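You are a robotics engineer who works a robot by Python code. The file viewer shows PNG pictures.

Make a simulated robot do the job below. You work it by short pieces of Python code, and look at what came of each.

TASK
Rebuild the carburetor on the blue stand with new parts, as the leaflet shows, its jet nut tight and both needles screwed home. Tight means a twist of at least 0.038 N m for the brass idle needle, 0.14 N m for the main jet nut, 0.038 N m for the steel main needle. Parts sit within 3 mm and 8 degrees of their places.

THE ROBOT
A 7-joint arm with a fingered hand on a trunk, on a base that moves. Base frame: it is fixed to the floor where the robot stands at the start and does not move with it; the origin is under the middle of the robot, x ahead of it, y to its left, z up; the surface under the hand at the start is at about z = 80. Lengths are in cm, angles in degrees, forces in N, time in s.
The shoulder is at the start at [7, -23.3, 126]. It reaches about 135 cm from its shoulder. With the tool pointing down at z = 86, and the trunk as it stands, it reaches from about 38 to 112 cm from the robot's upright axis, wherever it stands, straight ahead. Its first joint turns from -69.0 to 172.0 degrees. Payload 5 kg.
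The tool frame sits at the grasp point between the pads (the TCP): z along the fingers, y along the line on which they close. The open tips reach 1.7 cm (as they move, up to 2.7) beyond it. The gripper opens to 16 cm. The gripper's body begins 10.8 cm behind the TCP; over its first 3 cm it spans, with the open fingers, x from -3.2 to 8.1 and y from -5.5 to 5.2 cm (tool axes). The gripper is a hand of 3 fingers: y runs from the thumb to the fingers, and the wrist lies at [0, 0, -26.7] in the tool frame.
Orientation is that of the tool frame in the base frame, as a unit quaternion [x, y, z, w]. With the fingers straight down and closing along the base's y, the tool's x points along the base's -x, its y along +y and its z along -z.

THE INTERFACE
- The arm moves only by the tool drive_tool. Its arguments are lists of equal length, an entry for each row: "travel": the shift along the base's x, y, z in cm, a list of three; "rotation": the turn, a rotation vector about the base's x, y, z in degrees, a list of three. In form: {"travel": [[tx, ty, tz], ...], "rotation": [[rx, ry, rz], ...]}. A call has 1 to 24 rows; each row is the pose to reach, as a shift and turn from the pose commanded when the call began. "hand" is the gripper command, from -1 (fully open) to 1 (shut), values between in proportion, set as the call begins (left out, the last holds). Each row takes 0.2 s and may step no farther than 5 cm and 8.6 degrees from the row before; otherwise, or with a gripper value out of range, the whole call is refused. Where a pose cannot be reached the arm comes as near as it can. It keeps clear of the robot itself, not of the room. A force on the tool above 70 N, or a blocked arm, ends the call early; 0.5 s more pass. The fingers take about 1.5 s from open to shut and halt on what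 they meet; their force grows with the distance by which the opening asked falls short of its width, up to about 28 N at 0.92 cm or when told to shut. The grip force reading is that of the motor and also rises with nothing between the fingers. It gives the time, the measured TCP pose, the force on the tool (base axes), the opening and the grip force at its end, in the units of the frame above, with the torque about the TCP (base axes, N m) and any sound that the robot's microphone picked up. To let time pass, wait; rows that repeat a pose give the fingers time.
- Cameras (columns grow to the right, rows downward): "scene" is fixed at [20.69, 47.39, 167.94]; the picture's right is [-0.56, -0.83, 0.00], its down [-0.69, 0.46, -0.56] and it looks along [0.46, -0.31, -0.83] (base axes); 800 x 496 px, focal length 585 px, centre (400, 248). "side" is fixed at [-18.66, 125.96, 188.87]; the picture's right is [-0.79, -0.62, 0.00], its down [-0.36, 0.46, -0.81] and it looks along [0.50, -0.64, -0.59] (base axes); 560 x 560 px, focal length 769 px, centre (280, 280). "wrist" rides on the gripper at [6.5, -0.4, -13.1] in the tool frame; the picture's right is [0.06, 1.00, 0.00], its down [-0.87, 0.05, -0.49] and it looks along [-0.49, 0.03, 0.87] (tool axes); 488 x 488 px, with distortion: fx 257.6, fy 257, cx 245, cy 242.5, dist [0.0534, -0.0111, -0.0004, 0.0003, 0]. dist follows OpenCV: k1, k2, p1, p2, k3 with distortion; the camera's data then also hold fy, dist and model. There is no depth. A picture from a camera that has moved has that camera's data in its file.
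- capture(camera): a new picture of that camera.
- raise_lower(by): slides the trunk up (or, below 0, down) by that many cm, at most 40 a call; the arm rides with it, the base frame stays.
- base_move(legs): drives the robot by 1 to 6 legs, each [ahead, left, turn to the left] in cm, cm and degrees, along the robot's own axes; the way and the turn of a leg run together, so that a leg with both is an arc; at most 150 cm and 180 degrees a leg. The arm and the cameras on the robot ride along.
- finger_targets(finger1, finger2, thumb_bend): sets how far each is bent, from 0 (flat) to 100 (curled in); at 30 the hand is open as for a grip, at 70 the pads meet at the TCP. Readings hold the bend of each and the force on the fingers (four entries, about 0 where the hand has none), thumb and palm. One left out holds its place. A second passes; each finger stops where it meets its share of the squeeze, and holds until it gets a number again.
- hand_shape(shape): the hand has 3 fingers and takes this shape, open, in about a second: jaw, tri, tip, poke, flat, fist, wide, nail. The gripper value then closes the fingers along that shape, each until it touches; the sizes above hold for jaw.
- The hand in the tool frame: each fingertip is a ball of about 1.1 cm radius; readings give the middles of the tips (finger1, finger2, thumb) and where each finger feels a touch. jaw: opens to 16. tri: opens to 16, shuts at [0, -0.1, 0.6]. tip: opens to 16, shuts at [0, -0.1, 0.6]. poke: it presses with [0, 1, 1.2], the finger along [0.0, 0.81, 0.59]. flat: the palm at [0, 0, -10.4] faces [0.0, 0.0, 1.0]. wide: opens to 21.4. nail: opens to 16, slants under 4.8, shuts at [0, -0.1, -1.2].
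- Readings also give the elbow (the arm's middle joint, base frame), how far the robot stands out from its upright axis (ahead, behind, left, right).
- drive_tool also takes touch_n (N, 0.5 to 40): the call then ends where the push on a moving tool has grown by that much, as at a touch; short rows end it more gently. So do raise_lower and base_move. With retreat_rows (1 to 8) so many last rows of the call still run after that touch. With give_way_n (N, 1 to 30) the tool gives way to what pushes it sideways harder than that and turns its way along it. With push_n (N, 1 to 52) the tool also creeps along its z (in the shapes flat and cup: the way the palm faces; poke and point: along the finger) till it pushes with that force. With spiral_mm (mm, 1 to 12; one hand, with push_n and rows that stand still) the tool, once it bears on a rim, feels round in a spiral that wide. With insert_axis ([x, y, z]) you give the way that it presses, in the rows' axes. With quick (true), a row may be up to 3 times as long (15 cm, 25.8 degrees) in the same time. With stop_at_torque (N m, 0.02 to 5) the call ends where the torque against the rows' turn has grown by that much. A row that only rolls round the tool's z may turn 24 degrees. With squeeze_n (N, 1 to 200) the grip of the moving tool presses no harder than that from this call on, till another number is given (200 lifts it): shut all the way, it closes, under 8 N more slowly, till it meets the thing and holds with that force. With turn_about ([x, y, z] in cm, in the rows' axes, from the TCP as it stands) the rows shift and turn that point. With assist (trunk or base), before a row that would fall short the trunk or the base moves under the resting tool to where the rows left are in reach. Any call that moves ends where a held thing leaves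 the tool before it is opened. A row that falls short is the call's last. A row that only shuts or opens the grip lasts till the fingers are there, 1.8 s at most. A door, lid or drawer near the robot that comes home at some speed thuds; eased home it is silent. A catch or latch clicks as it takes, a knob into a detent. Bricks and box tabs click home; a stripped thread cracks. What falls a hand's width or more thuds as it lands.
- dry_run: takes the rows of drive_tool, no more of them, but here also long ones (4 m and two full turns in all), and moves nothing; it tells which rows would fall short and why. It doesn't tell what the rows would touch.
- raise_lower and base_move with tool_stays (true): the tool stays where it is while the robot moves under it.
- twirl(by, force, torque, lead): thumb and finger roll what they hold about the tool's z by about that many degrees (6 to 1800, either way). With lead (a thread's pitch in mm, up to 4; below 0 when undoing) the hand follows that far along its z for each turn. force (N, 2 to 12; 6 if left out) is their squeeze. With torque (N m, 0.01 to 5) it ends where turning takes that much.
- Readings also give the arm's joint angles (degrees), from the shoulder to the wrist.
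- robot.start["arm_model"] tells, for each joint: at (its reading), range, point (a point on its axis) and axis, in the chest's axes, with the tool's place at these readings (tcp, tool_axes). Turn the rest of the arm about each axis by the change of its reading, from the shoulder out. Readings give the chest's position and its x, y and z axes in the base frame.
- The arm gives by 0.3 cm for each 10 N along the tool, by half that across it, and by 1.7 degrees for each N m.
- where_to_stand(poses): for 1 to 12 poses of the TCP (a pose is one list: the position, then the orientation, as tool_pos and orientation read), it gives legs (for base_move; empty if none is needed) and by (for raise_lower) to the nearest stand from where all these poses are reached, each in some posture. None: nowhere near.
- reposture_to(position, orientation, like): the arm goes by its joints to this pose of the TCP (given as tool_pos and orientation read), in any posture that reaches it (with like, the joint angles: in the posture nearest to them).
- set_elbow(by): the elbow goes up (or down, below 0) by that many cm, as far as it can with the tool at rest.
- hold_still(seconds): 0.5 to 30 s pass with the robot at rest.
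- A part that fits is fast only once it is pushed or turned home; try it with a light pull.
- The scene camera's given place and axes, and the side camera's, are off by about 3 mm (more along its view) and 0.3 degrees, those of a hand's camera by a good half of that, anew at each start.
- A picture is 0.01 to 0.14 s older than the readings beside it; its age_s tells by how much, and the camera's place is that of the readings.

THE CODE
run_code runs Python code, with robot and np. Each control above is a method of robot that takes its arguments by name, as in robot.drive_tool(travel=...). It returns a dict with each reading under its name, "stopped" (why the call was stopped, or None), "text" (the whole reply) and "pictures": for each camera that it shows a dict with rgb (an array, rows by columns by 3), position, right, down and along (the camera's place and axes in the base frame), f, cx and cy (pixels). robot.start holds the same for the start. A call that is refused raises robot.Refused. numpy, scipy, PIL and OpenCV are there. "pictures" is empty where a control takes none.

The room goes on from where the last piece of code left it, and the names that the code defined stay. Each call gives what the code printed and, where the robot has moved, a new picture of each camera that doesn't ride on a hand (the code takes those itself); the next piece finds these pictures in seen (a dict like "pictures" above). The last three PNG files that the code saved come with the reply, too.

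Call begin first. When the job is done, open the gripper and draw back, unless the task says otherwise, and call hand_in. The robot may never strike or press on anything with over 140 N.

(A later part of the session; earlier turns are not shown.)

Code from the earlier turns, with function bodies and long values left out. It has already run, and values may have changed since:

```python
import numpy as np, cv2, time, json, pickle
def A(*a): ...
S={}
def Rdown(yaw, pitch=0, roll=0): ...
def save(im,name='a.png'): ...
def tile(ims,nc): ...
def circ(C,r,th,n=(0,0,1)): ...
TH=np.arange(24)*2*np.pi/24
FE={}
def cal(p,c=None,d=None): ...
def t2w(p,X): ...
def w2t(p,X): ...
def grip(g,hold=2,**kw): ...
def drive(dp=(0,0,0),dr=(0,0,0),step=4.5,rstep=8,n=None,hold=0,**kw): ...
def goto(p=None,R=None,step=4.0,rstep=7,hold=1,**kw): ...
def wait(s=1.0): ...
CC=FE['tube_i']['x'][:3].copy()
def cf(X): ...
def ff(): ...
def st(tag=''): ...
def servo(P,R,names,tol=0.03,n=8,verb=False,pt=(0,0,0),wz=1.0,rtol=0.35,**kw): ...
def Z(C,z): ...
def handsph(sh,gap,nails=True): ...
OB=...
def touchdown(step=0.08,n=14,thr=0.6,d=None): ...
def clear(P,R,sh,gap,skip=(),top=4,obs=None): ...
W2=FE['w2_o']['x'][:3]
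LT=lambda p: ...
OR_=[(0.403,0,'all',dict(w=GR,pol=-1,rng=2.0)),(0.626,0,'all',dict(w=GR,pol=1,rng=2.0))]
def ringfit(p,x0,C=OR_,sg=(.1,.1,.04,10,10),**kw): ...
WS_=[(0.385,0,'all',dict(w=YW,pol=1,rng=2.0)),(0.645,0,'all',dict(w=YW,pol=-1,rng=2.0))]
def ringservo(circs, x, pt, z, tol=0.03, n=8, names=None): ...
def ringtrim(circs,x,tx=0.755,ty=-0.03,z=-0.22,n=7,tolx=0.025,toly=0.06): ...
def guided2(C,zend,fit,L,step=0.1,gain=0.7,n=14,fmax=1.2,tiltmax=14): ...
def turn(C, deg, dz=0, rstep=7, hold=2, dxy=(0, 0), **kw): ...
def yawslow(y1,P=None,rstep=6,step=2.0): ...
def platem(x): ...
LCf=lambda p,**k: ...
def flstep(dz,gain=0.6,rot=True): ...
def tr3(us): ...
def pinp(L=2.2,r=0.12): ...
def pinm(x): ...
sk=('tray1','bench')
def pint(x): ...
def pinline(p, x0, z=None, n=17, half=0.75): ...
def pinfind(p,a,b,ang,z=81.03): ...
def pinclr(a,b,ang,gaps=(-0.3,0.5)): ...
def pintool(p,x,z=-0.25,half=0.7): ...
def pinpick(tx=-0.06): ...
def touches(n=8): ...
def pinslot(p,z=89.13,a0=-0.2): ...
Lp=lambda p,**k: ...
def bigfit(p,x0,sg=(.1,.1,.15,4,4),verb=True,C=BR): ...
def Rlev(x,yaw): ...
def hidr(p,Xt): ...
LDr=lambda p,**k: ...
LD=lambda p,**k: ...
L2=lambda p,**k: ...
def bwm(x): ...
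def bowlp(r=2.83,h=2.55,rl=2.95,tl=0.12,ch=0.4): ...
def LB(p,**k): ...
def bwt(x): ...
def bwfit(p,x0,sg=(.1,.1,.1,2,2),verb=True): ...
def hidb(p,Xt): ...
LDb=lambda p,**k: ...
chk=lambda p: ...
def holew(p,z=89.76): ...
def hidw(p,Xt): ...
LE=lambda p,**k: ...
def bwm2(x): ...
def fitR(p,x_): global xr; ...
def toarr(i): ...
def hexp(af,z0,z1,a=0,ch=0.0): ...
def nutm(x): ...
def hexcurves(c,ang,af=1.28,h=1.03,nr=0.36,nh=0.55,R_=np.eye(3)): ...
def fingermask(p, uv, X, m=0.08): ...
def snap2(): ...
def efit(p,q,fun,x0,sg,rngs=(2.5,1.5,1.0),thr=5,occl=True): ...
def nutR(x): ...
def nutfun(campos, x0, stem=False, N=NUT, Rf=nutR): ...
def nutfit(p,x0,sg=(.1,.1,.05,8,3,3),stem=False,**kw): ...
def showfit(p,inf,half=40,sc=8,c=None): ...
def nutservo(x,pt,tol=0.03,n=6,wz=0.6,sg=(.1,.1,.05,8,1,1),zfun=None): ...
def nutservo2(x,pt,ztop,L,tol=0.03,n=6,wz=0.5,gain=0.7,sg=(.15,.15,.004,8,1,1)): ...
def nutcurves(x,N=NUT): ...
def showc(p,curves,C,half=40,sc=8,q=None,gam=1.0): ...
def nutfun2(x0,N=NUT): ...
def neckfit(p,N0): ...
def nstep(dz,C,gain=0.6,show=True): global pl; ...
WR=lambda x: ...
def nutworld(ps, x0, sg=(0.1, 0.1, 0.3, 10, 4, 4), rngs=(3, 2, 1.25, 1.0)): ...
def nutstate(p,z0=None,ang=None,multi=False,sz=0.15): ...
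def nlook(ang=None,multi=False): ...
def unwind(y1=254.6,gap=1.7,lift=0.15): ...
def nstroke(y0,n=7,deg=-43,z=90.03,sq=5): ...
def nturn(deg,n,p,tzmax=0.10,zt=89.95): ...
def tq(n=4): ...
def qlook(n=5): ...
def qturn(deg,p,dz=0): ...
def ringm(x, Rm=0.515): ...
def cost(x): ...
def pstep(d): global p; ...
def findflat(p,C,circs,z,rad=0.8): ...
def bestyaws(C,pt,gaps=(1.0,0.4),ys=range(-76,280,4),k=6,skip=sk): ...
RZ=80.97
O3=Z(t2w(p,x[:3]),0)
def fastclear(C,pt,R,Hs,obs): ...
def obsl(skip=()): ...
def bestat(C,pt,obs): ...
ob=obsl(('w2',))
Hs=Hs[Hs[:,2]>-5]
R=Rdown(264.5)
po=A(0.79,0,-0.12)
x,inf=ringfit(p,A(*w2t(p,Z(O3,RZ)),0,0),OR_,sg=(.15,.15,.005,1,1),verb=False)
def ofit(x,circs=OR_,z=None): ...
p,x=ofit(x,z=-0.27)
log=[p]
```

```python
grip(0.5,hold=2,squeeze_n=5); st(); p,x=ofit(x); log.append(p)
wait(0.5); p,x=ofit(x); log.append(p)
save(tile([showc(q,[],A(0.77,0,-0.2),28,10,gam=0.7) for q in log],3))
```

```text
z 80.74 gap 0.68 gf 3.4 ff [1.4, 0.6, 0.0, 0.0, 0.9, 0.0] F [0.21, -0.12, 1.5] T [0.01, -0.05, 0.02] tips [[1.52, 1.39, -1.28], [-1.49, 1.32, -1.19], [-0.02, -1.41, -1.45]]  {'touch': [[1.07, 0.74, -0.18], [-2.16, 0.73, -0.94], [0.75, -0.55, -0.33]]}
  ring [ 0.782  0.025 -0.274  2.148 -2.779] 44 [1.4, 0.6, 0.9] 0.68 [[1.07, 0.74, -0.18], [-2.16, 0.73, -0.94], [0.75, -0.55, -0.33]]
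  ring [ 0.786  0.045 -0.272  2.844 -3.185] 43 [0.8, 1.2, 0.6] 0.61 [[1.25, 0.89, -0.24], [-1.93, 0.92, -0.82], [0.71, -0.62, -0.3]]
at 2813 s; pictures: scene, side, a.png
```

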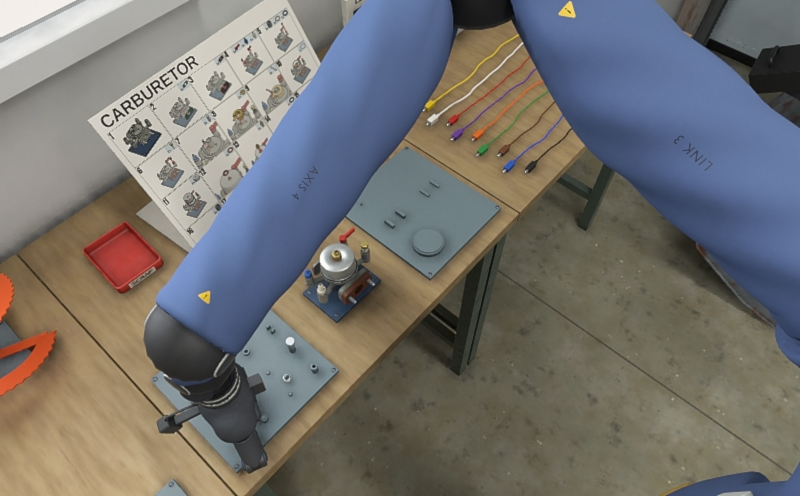

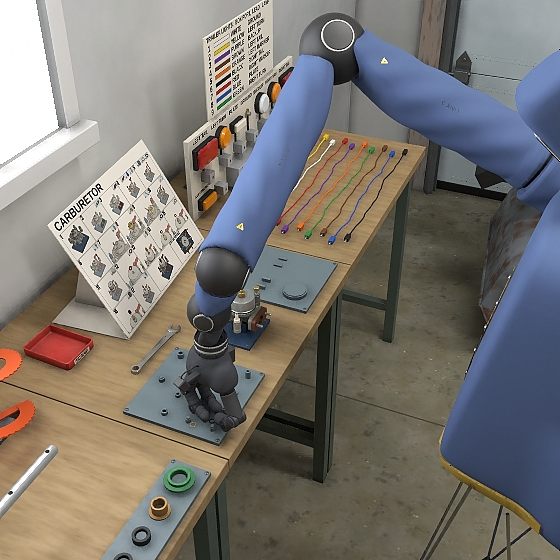

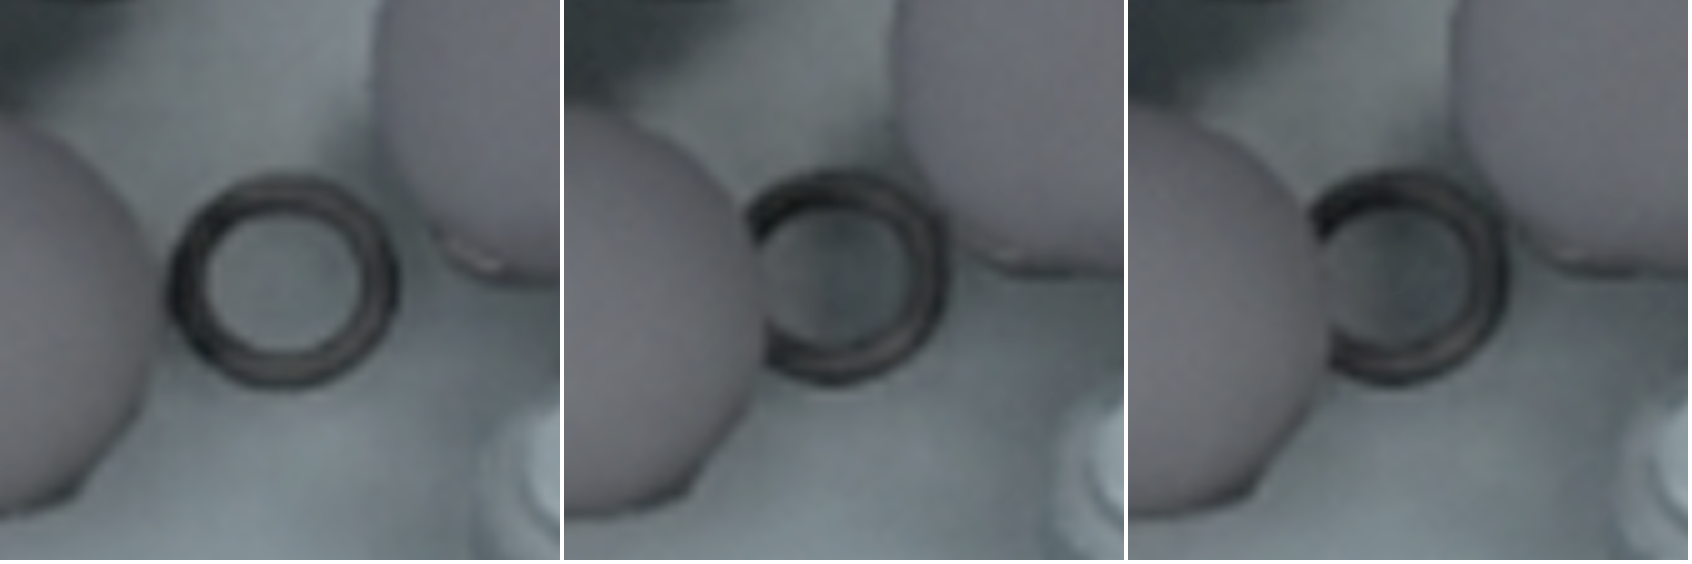

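```python
log=[]
drive(A(0,0,0.35)+S['cR']@A(0.04,0,0),step=0.12,hold=1); p,x=ofit(x); log.append(p)
drive(A(0,0,1.3),step=0.5,hold=1); p,x=ofit(x); log.append(p)
save(tile([showc(q,[],A(0.77,0,-0.2),28,10,gam=0.7) for q in log],2))
```

```text
ring [ 0.804  0.047 -0.27   3.091 -3.074] 38 [0.9, 0.2, 0.9] 0.53 [[0.93, 0.65, -0.19], [0.66, -0.62, -0.34]]
  ring [ 0.83  -0.014 -0.266 -5.993 -0.112] 42 [0.5, 0.0, 0.5] 0.39 [[0.91, 0.56, -0.17], [0.71, -0.63, -0.18]]
at 2815 s; pictures: scene, side, a.png
```

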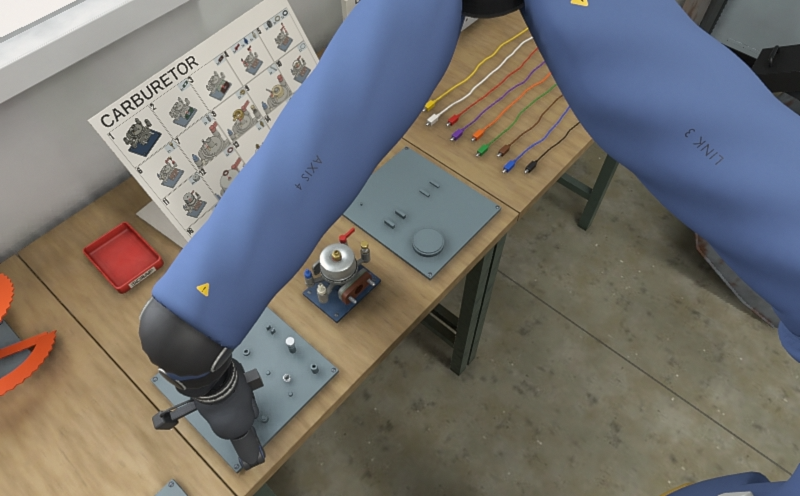

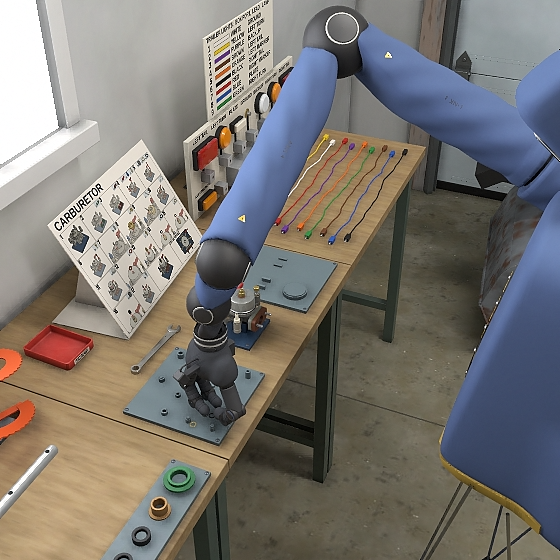

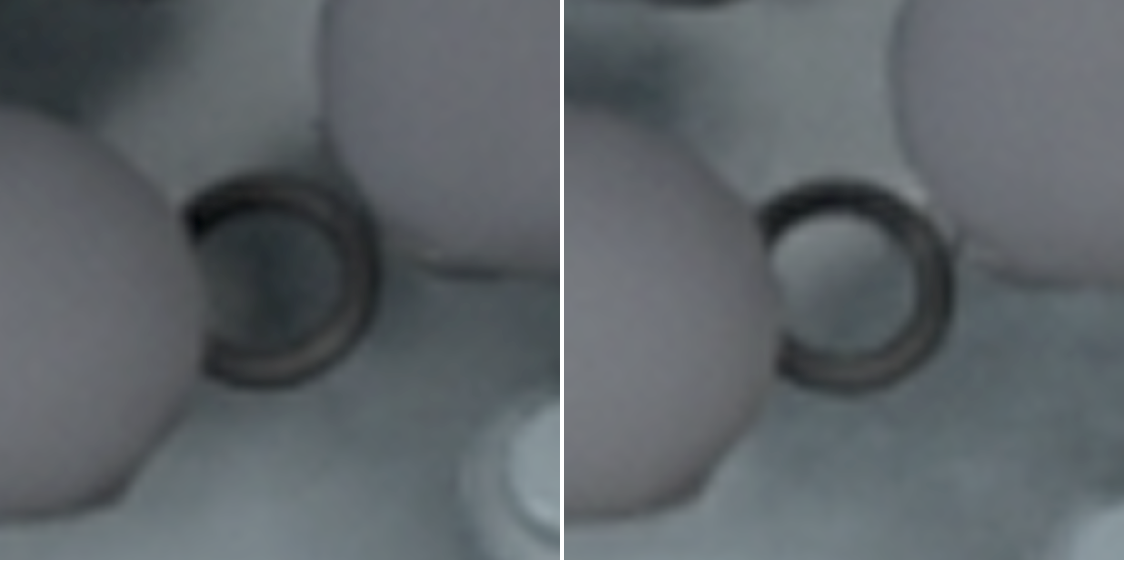

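```python
log=[]
for i in range(3):
    wait(1.0); p,x=ofit(x); log.append(p)
st()
save(tile([showc(q,[],A(0.77,0,-0.2),28,10,gam=0.7) for q in log],3))
```

```text
ring [ 0.829 -0.015 -0.264 -6.421 -0.174] 41 [0.4, 0.0, 0.4] 0.39 [[0.9, 0.48, -0.15], [0.72, -0.61, -0.15]]
  ring [ 0.828 -0.014 -0.263 -6.36  -0.109] 41 [0.3, 0.1, 0.5] 0.39 [[0.9, 0.52, -0.19], [0.68, -0.59, -0.26]]
  ring [ 0.827 -0.014 -0.26  -6.242 -0.039] 41 [0.3, 0.0, 0.3] 0.39 [[0.88, 0.51, -0.09], [0.68, -0.6, -0.22]]
 z 82.22 gap 0.39 gf 0.6 ff [0.3, 0.0, 0.0, 0.0, 0.3, 0.0] F [0.2, 0.16, -0.13] T [-0.04, -0.02, -0.01] tips [[1.46, 1.24, -1.22], [-1.51, 1.18, -1.2], [0.04, -1.34, -1.34]]  {'touch': [[0.88, 0.51, -0.09], None, [0.68, -0.6, -0.22]]}
at 2818 s; pictures: scene, side, a.png
```

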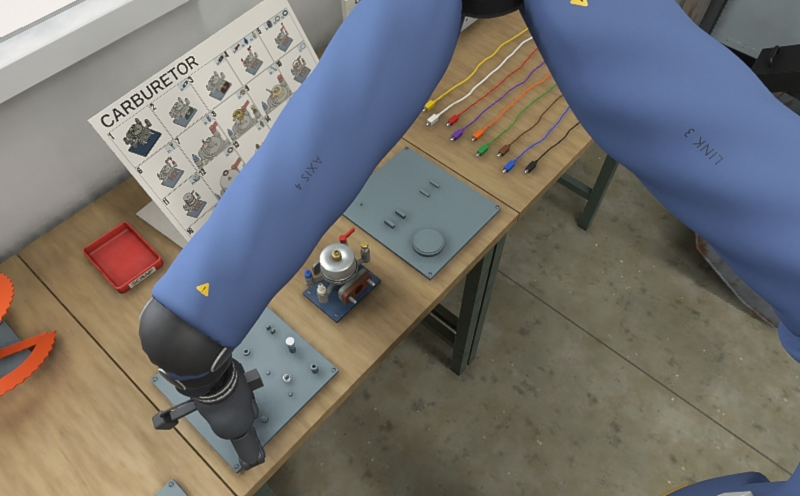

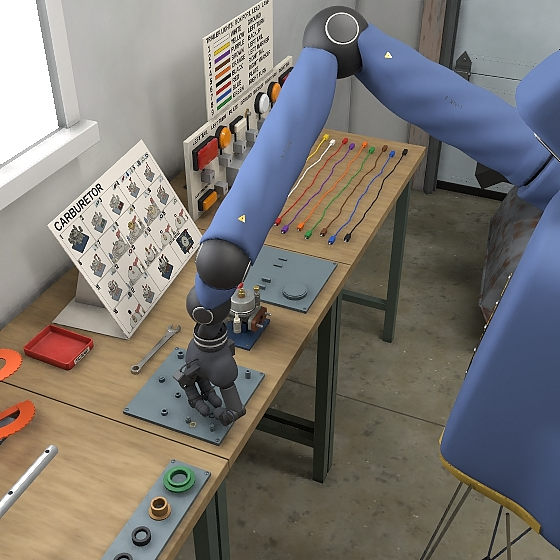

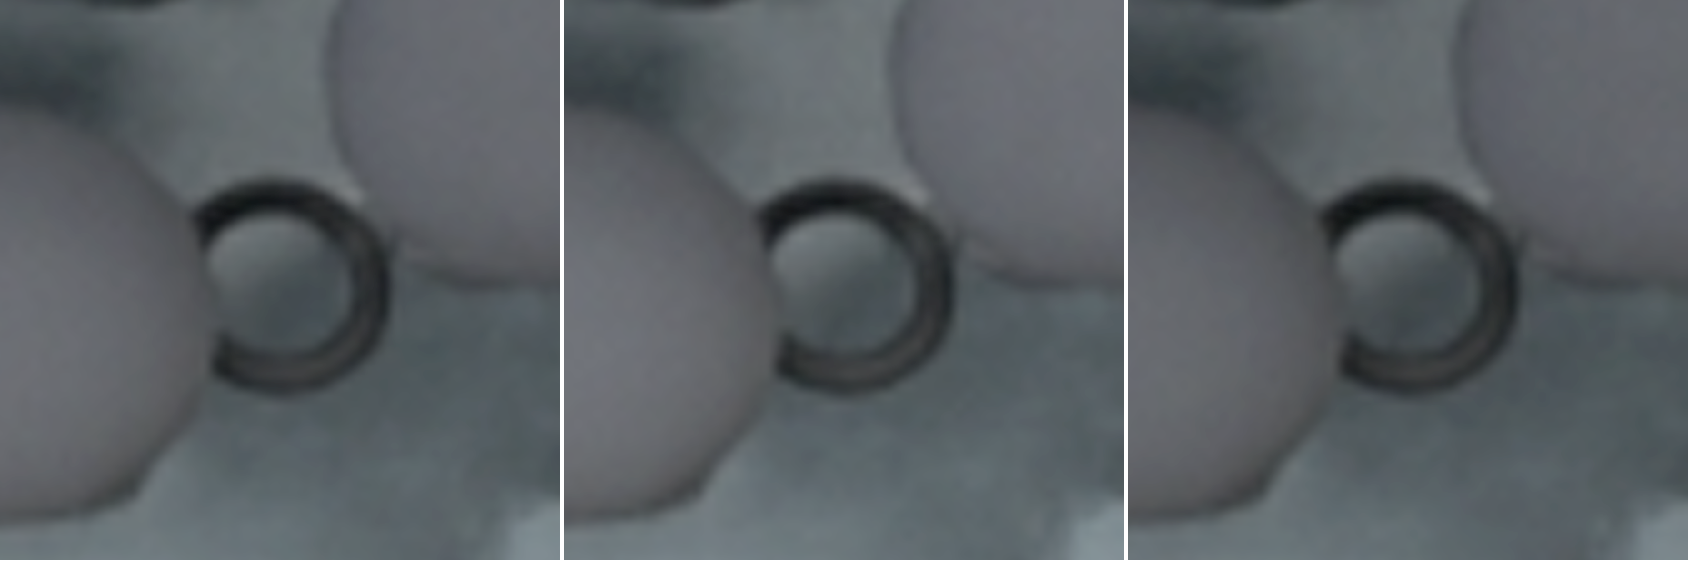

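```python
drive(hand=1,hold=3,squeeze_n=2); st(); log=[]
p,x=ofit(x); log.append(p)
for i in range(2):
    wait(1.0); p,x=ofit(x); log.append(p)
st()
save(tile([showc(q,[],A(0.77,0,-0.2),28,10,gam=0.7) for q in log],3))
```

```text
z 82.22 gap 0.38 gf 1.9 ff [1.2, 0.0, 0.1, 0.0, 1.2, 0.1] F [-0.19, -0.07, -0.02] T [-0.01, -0.01, -0.03] tips [[1.5, 1.28, -1.17], [-1.54, 1.09, -1.14], [0.04, -1.34, -1.34]]  {'touch': [[0.93, 0.56, -0.12], None, [0.68, -0.57, -0.18]]}
  ring [ 0.827  0.013 -0.261 -2.769 -0.833] 43 [1.2, 0.0, 1.2] 0.38 [[0.93, 0.56, -0.12], [0.68, -0.57, -0.18]]
  ring [ 0.828  0.012 -0.262 -2.44  -0.616] 43 [1.2, 0.0, 1.2] 0.38 [[0.86, 0.65, -0.18], [0.65, -0.65, -0.25]]
  ring [ 0.829  0.012 -0.263 -2.262 -0.865] 43 [1.3, 0.0, 1.2] 0.38 [[0.86, 0.65, -0.14], [0.69, -0.72, -0.16]]
 z 82.22 gap 0.38 gf 2.1 ff [1.3, 0.0, 0.0, 0.0, 1.2, 0.0] F [0.13, -0.06, 0.12] T [0.0, 0.02, 0.02] tips [[1.5, 1.28, -1.17], [-1.54, 1.09, -1.14], [0.04, -1.34, -1.34]]  {'touch': [[0.86, 0.65, -0.14], None, [0.69, -0.72, -0.16]]}
at 2821 s; pictures: scene, side, a.png
```

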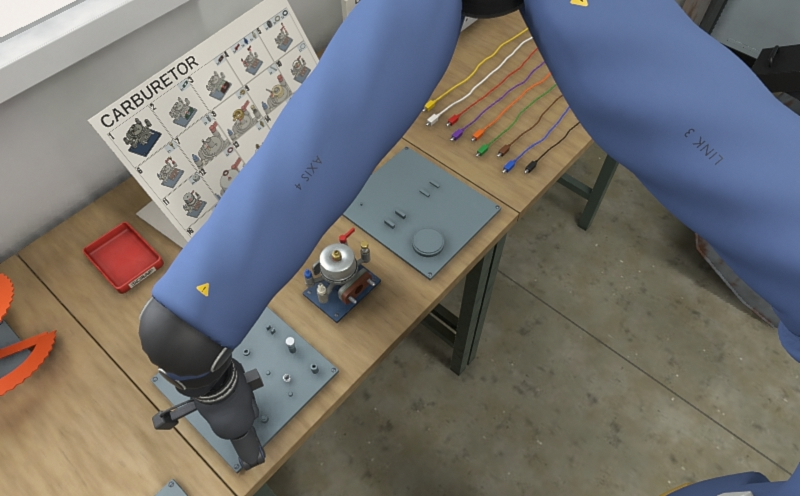

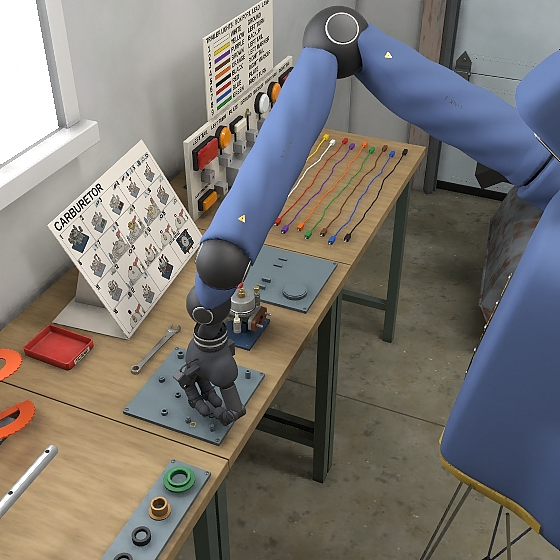

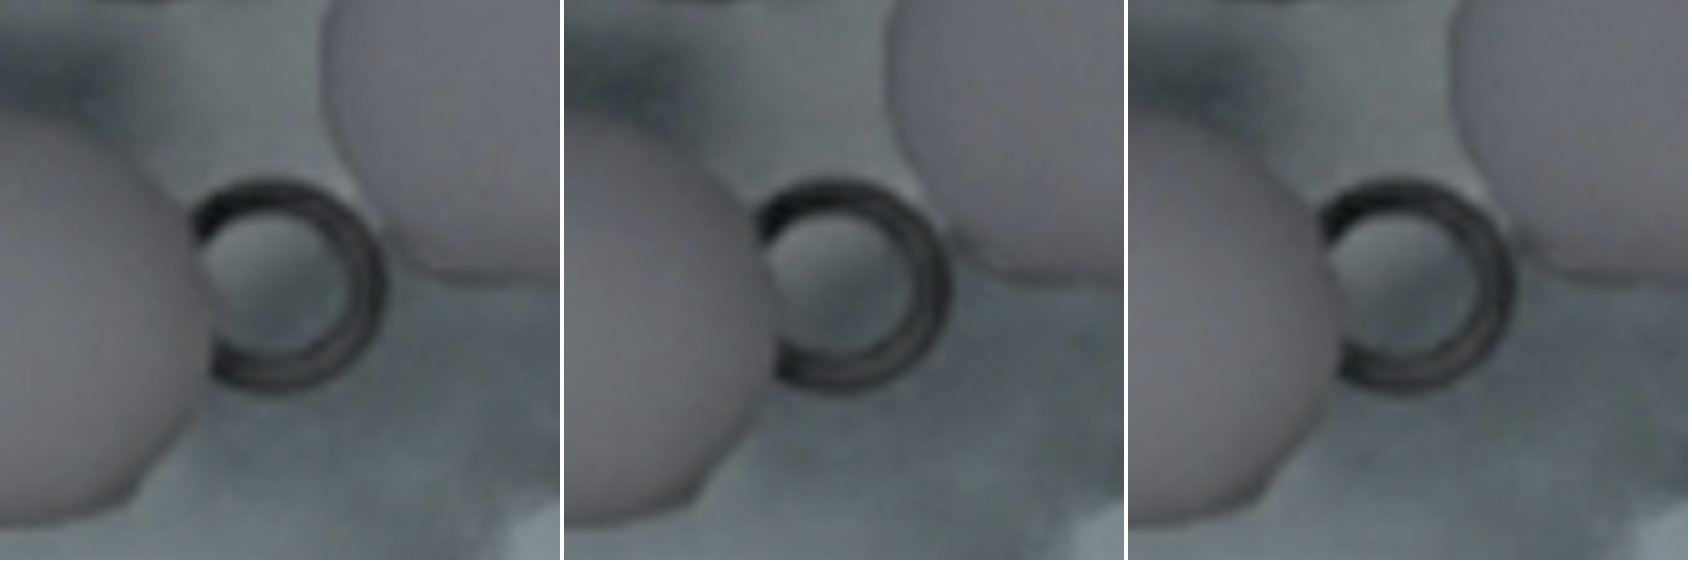

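```python
OB.pop('w2',None)
P=S['cp'].copy(); goto(A(P[0],P[1],94.5),step=2.0)
R=Rdown(245); yawslow(245,Z(CC,94.5)-R@A(0.83,0.01,0),step=2.5)
goto(Z(CC,92.9)-R@x[:3],R,step=1); drive(hold=1)
p,x=ofit(x); print(LE(p)); X=t2w(p,x[:3]); print(cf(X)); xs_,inf=nutstate(p,z0=90.9,ang=-22); print(cf(xs_[:3]),inf['inl'])
save(showc(p,[circ(Z(CC,91.48),0.355,TH),circ(X,0.515,TH)],Z(CC,91.5),50,9,q=cal(p),gam=0.8))
```

```text
ring [ 0.833  0.013 -0.261 -0.055 -1.998] 37 [1.1, 0.0, 1.2] 0.38 [[0.84, 0.59, -0.13], [0.74, -0.6, -0.22]]
7
[-0.11  -0.091 92.774]
[-0.003  0.005 90.848] 40
at 2829 s; pictures: scene, side, a.png
```

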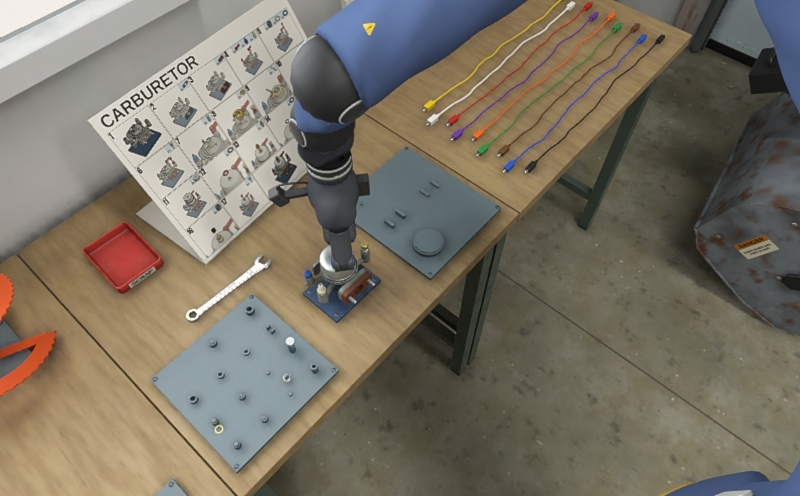

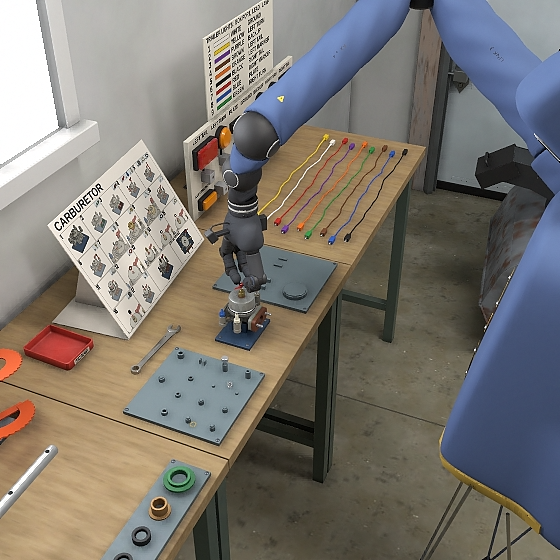

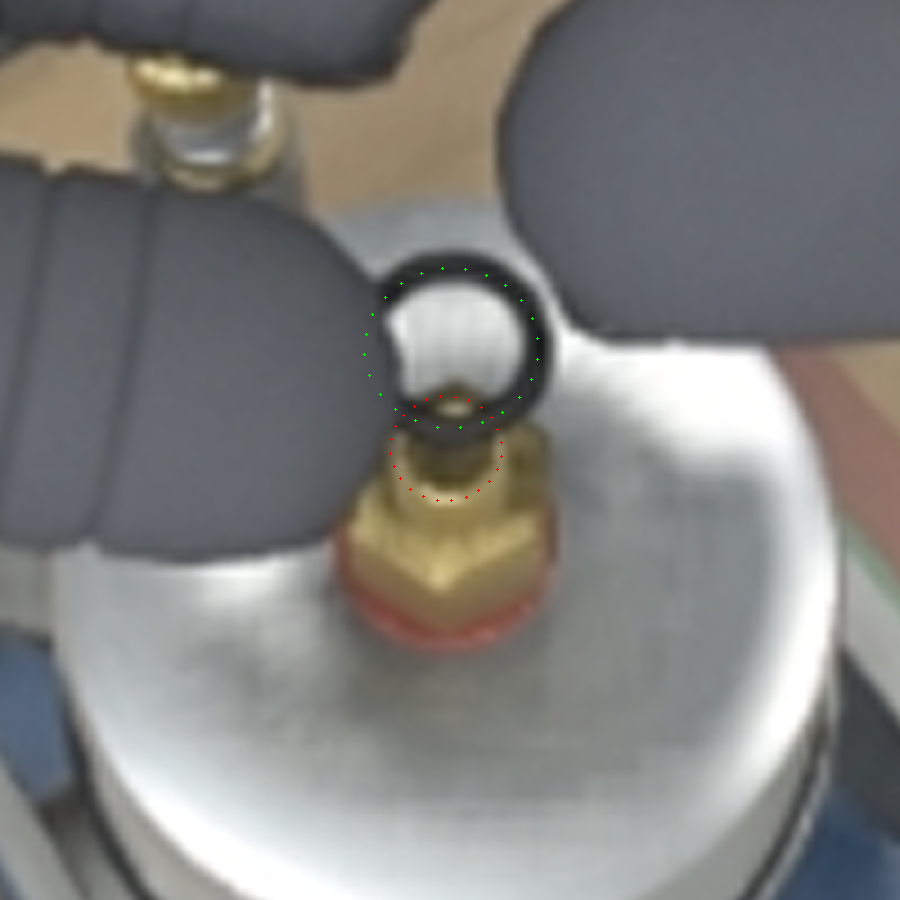

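```python
xr=x.copy(); xr0=x.copy(); CIR=OR_
def fitO(p,x_):
    global xr
    x0=xr.copy(); x0[2]=xr0[2]
    xr,inf=ringfit(p,x0,CIR,sg=(.04,.04,.008,6,6),verb=False); return xr,inf
drive((Z(CC,91.95)-X),step=0.5,hold=1)
log=guided2(CC,91.62,fitO,LE,step=0.14,gain=0.55,n=10,fmax=0.9,tiltmax=16)
p=log[-1]; X=t2w(p,xr[:3])
save(showc(p,[circ(Z(CC,91.48),0.355,TH),circ(X,0.515,TH)],Z(CC,91.5),30,14,q=cal(p),gam=0.8))
```

```text
z 92.04 e [-0.053 -0.063] x [ 0.83  0.01 -0.26 -0.73 -1.04] ff [1.2 0.  1.2] gap 0.38 F [0.0, -0.1, -0.2] 
z 92.05 e [-0.05  -0.039] x [ 0.83  0.01 -0.26 -1.22 -0.66] ff [1.3 0.1 1.3] gap 0.38 F [-0.4, -0.7, 0.0] 
z 92.00 e [ 0.014 -0.006] x [ 0.83  0.01 -0.26 -1.69 -0.21] ff [1.2 0.1 1.2] gap 0.38 F [-0.5, 0.8, 0.7] 
z 91.84 e [0.005 0.037] x [ 0.83  0.01 -0.26 -1.44 -0.27] ff [1.1 0.  1.2] gap 0.38 F [0.2, 1.0, 0.1] 
z 91.71 e [-0.01  -0.068] x [ 0.84  0.01 -0.26  0.08 -1.96] ff [1.3 0.  1.2] gap 0.38 F [-0.5, -0.1, 0.5] 
z 91.66 e [0.022 0.06 ] x [ 0.83  0.01 -0.26 -0.45 -1.07] ff [1.3 0.1 1.2] gap 0.38 F [-0.2, 0.3, -0.8] 
z 91.66 e [ 0.031 -0.05 ] x [ 0.83  0.01 -0.26 -0.02 -1.47] ff [1.3 0.  1.1] gap 0.38 F [0.4, 0.0, -0.6] 
z 91.66 e [ 0.004 -0.007] x [ 0.84  0.01 -0.26  0.42 -1.74] ff [1.2 0.  1.2] gap 0.38 F [-0.9, -0.4, 0.0] 
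z 91.62 e [-0.017  0.038] x [ 0.84  0.01 -0.26 -0.32 -2.09] ff [1.2 0.  1.2] gap 0.38 F [0.5, 0.7, -0.6]
at 2834 s; pictures: scene, side, a.png
```

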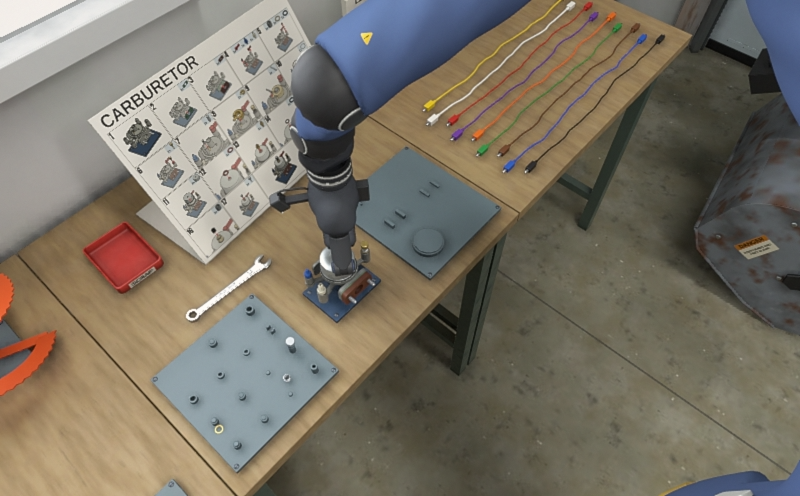

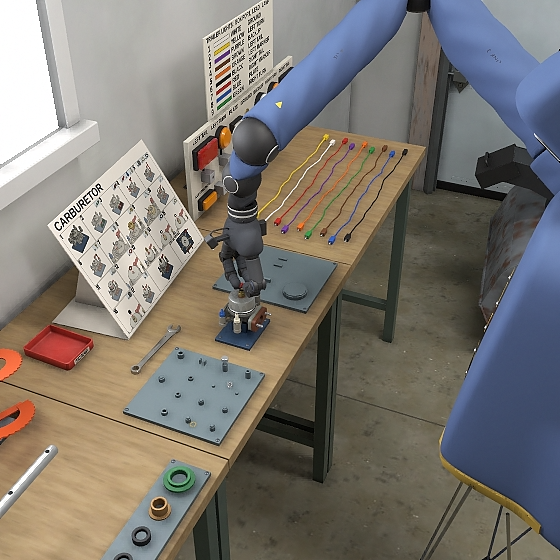

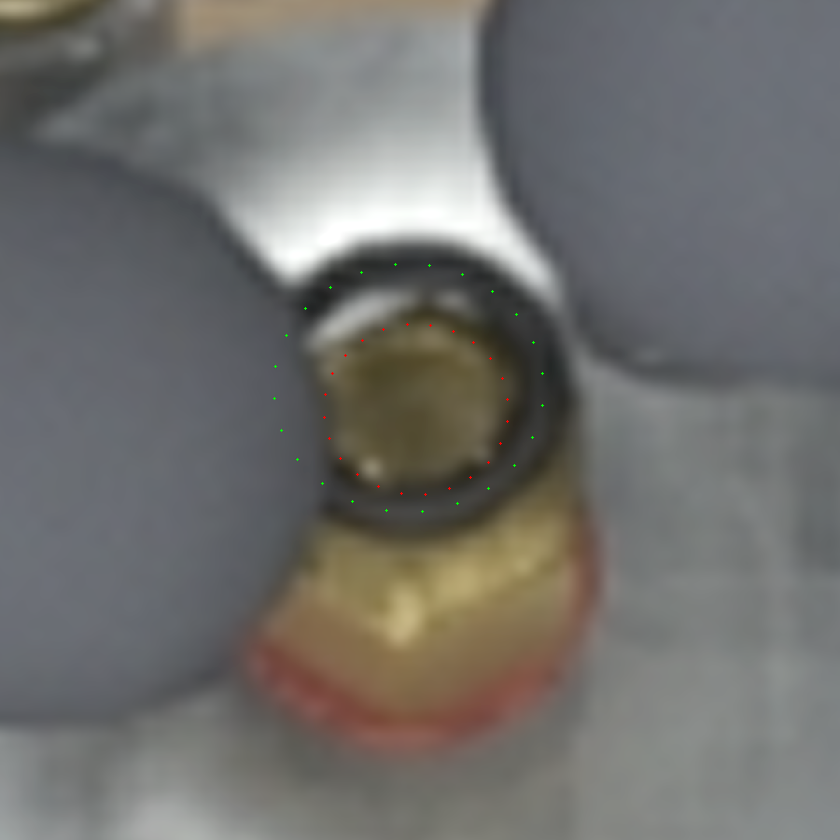

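```python
log=guided2(CC,91.1,fitO,LE,step=0.09,gain=0.35,n=12,fmax=0.9,tiltmax=14)
p=log[-1]; X=t2w(p,xr[:3]); st()
save(tile([showc(q,[circ(Z(CC,91.48),0.355,TH)],Z(CC,91.3),26,8,q=cal(q),gam=0.8) for q in log[-8:]],4))
```

```text
z 91.62 e [-0.018  0.038] x [ 0.84  0.01 -0.26 -0.14 -2.3 ] ff [1.2 0.  1.2] gap 0.38 F [0.5, 0.7, -0.6] 
z 91.47 e [-0.013 -0.022] x [ 0.83  0.01 -0.26  1.38  0.19] ff [1.2 0.1 1.3] gap 0.38 F [0.1, -0.5, 0.1] 
z 91.43 e [-0.029  0.017] x [ 0.83  0.   -0.26  1.73  0.46] ff [1.3 0.  1.2] gap 0.38 F [0.4, -0.1, -0.6] 
z 91.31 e [0.023 0.005] x [ 0.83  0.01 -0.26 -0.85 -0.07] ff [1.2 0.  1.2] gap 0.38 F [0.0, 0.1, 0.1] 
z 91.17 e [0.018 0.031] x [ 0.83  0.   -0.26  0.07  3.73] ff [1.2 0.1 1.3] gap 0.38 F [0.0, 0.4, 0.1] 
z 91.10 e [0.024 0.002] x [ 0.82  0.   -0.26  0.98  1.84] ff [1.2 0.  1.2] gap 0.38 F [-1.1, -0.2, 0.3] 
 z 90.85 gap 0.38 gf 1.6 ff [1.2, 0.0, 0.1, 0.0, 1.2, 0.0] F [-1.1, -0.2, 0.3] T [-0.01, 0.0, 0.02] tips [[1.48, 1.28, -1.13], [-1.54, 1.09, -1.14], [0.04, -1.34, -1.34]]  {'touch': [[0.94, 0.47, -0.2], None, [0.68, -0.66, -0.23]]}
at 2837 s; pictures: scene, side, a.png
```

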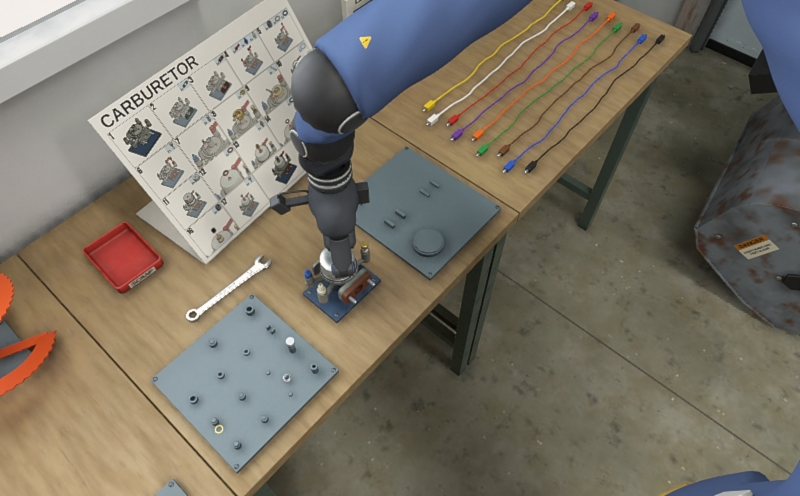

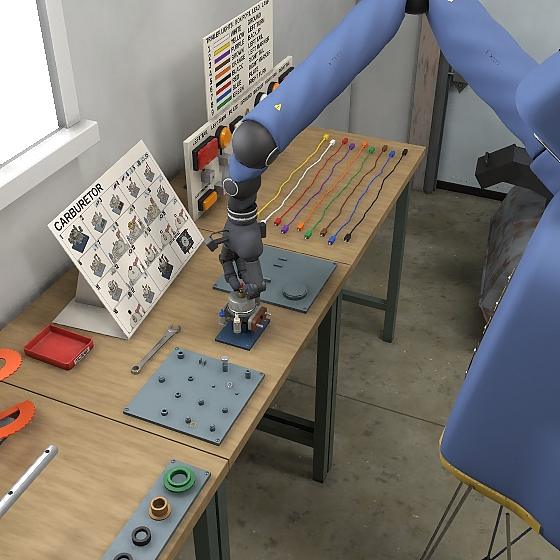

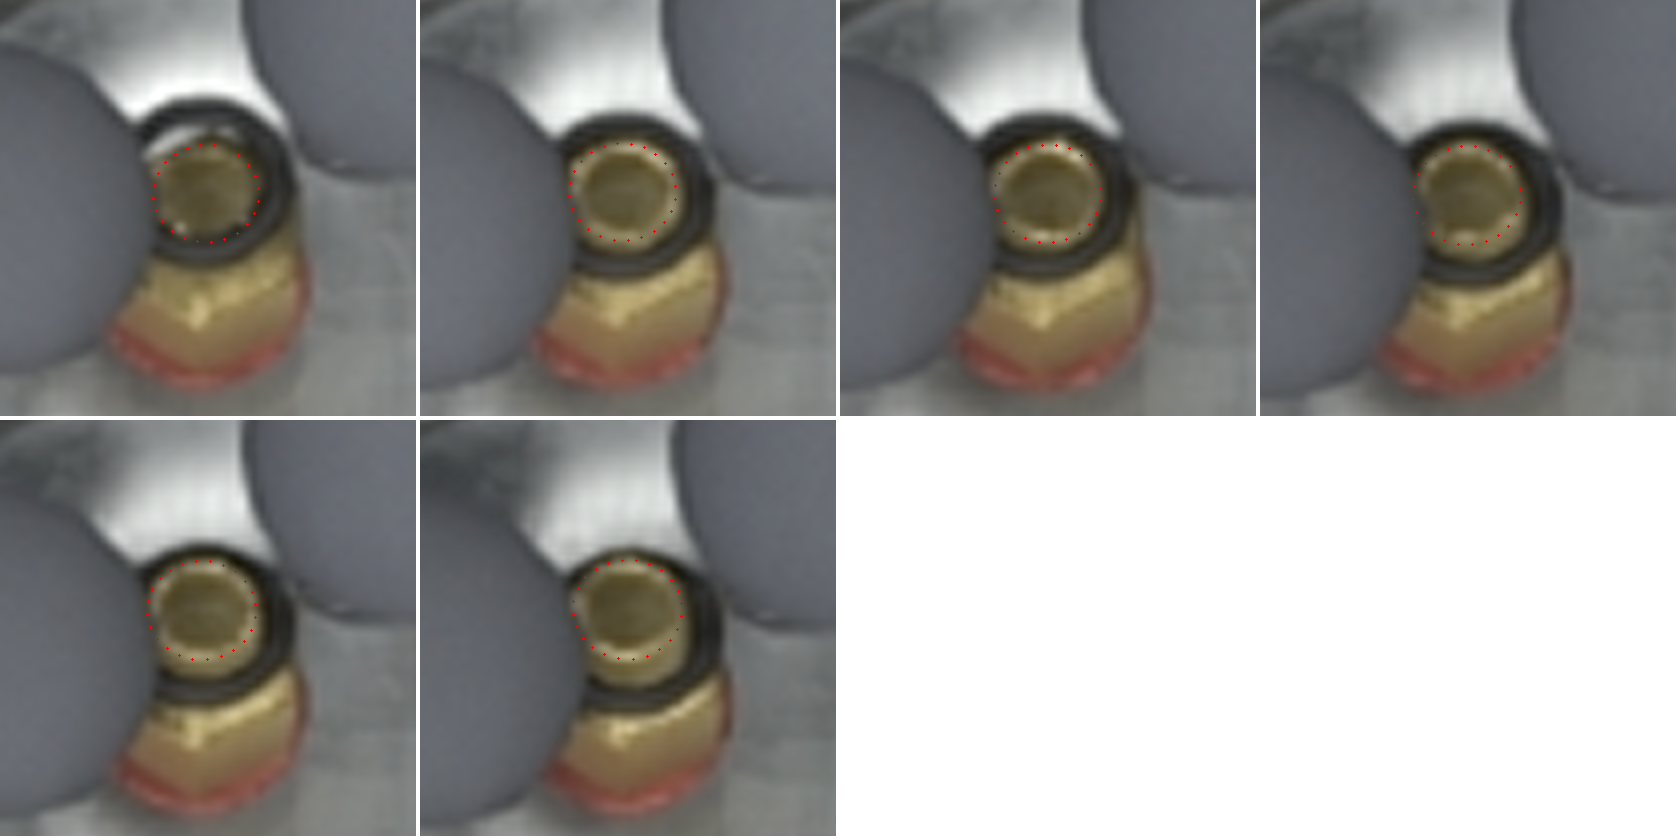

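```python
grip(1.5,hold=3,squeeze_n=8); st(); drive(A(0,0,2.0),step=0.6,hold=1)
p=snap2(); LE(p); x,inf=ringfit(p,A(*w2t(p,Z(CC,91.01)),0,0),OR_,sg=(.05,.05,.02,6,6),verb=False); print(cf(t2w(p,x[:3])),x,len(inf['good']))
save(showc(p,[circ(Z(CC,91.48),0.355,TH),circ(Z(CC,91.01),0.515,TH)],Z(CC,91),30,12,q=cal(p),gam=0.8))
```

```text
z 90.87 gap 1.34 gf 0.1 ff [0.0, 0.0, 0.0, 0.0, 0.1, 0.0] F [-0.02, 0.04, 0.05] T [0.02, 0.01, 0.02] tips [[1.45, 1.78, -1.18], [-1.6, 1.81, -1.22], [-0.04, -2.04, -1.35]]  
[ 0.042  0.122 91.005] [ 0.851  0.015  1.743 -0.021  0.799] 47
at 2840 s; pictures: scene, side, a.png
```

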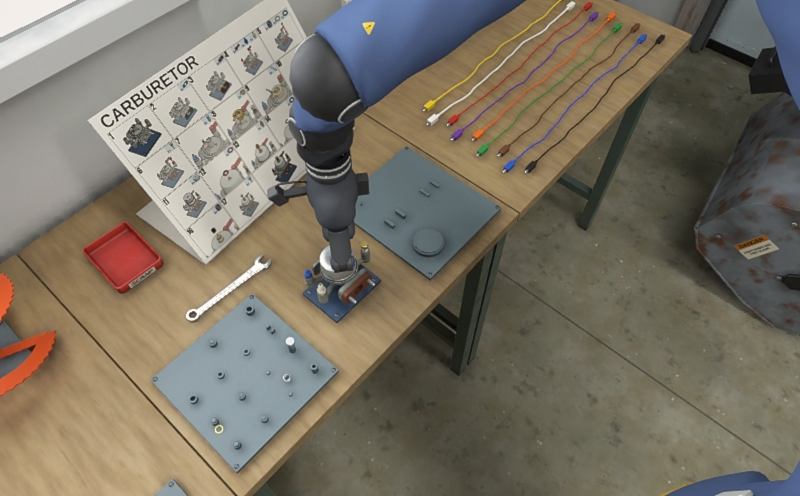

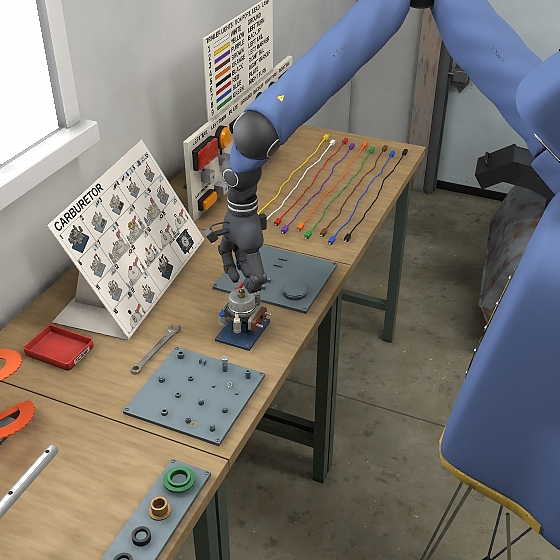

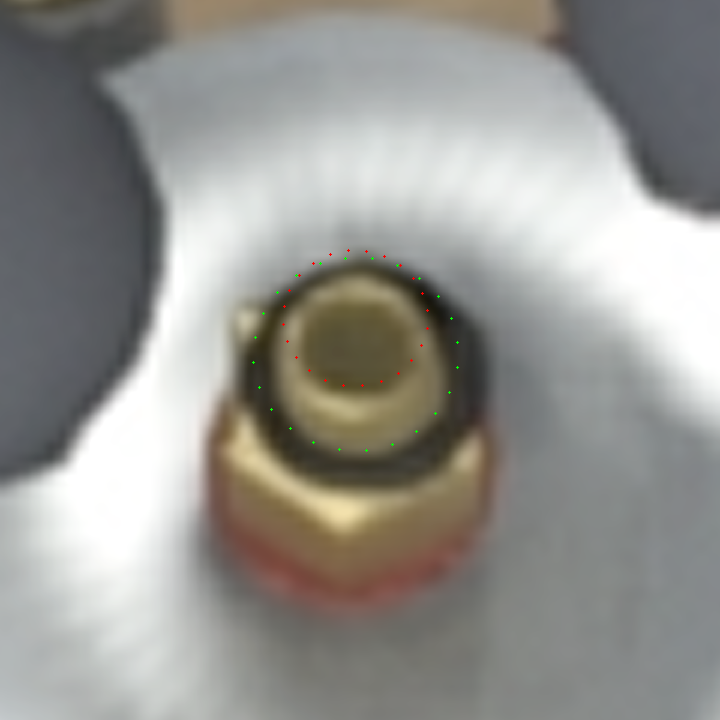

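```python
print(list(FE.keys())); print({k:(v if np.size(v)<8 else np.shape(v)) for k,v in FE['bw_h'].items() if k!='p'} if isinstance(FE['bw_h'],dict) else type(FE['bw_h']))
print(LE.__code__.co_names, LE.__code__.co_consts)
pm=A(-0.775,-0.06,-0.12)
for y in (16,19,22,24,26,28):
    print(y,clear(Z(W2,80.9)-Rdown(y)@pm,Rdown(y),'nail',1.0,skip=sk,top=3),clear(Z(W2,80.9)-Rdown(y)@pm,Rdown(y),'nail',0.5,skip=sk,top=2))
```

```text
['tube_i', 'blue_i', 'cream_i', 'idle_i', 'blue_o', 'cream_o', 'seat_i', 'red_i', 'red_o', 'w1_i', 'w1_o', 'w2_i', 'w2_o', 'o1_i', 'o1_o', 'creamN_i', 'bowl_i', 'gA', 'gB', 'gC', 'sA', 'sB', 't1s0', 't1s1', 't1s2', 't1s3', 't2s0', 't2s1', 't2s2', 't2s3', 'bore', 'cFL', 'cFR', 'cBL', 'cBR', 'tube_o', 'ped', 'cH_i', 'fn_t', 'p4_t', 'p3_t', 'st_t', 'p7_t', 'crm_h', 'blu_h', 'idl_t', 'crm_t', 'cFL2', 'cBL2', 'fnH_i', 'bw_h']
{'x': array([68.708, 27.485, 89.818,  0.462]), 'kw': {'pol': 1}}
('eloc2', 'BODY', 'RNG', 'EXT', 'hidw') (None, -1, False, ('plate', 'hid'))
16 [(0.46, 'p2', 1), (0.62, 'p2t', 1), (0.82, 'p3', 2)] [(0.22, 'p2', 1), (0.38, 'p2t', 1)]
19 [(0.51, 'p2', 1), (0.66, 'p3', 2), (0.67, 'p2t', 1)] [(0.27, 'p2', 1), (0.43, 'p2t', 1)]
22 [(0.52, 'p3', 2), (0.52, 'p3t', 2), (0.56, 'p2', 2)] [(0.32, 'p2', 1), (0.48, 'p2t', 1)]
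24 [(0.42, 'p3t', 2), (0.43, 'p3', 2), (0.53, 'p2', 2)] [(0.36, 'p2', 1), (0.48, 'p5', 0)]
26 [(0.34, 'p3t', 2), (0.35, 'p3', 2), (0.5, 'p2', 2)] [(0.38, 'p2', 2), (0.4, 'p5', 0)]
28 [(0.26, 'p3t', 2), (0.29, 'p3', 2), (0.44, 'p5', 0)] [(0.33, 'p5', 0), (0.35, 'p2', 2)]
at 2840 s; pictures: none, as the robot has not moved
```

```python
P=S['cp'].copy(); goto(A(P[0],P[1],95.5),step=2.5); grip(1.0,hold=3)
R=Rdown(21); yawslow(21,Z(W2,95.5)-R@pm,rstep=8,step=3); goto(Z(W2,83.8)-R@pm,R,step=3); st()
RZ=80.93
p=servo(Z(W2,RZ),R,LT,pt=A(-0.775,-0.06,1.6),tol=0.06,wz=0.5,n=3)
p=snap2(); print(LT(p)); x,inf=ringfit(p,A(*w2t(p,Z(W2,RZ)),0,0),WS_,sg=(.15,.15,.005,1,1),verb=False); print(x,inf['good'].shape,t2w(p,x[:3]))
i1=showc(p,[circ(x[:3],0.645,TH)],x[:3],50,7,gam=0.8)
drive(A(0,0,-0.7),step=0.35,hold=1); x[2]-=0.7
p,x=ringservo(WS_,x,(-0.775,-0.06),0.7,tol=0.06,n=3); st()
drive(A(0,0,-0.4),step=0.2,hold=1); x[2]-=0.4
p,x=ringservo(WS_,x,(-0.775,-0.06),0.15,tol=0.05,n=4); st()
save(tile([i1,showc(p,[circ(x[:3],0.645,TH)],x[:3],50,7,gam=0.8)],2))
```

```text
z 83.73 gap 0.95 gf 0.1 ff [0.0, 0.1, 0.1, 0.1, 0.0, 0.1] F [0.1, -0.1, -0.5] T [0.03, -0.01, 0.0] tips [[1.53, 1.67, -1.05], [-1.45, 1.5, -1.04], [-0.06, -1.75, -1.34]]  
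servo end [-0.005 -0.     0.069] [-0.054  0.127  0.258] it 1 n 5
5
[-0.767 -0.062  1.528  0.15  -0.233] (50, 3) [57.605 55.272 80.93 ]
  ring [-0.789 -0.071  0.812] 50
 z 81.85 gap 0.95 gf 0.1 ff [0.0, 0.0, 0.0, 0.0, 0.0, 0.0] F [0.4, -0.2, 0.0] T [-0.03, 0.0, -0.04] tips [[1.53, 1.67, -1.05], [-1.45, 1.5, -1.04], [-0.06, -1.75, -1.34]]  
  ring [-0.678 -0.06   0.398] 41
  ring [-0.734 -0.025  0.277] 51
  ring [-0.891 -0.076  0.134] 47
  ring [-0.722 -0.097  0.132] 44
 z 81.12 gap 0.95 gf 0.1 ff [0.0, 0.1, 0.1, 0.0, 0.1, 0.0] F [0.0, -0.8, 0.5] T [0.02, 0.0, 0.02] tips [[1.53, 1.67, -1.05], [-1.45, 1.5, -1.04], [-0.06, -1.75, -1.34]]
at 2855 s; pictures: scene, side, a.png
```

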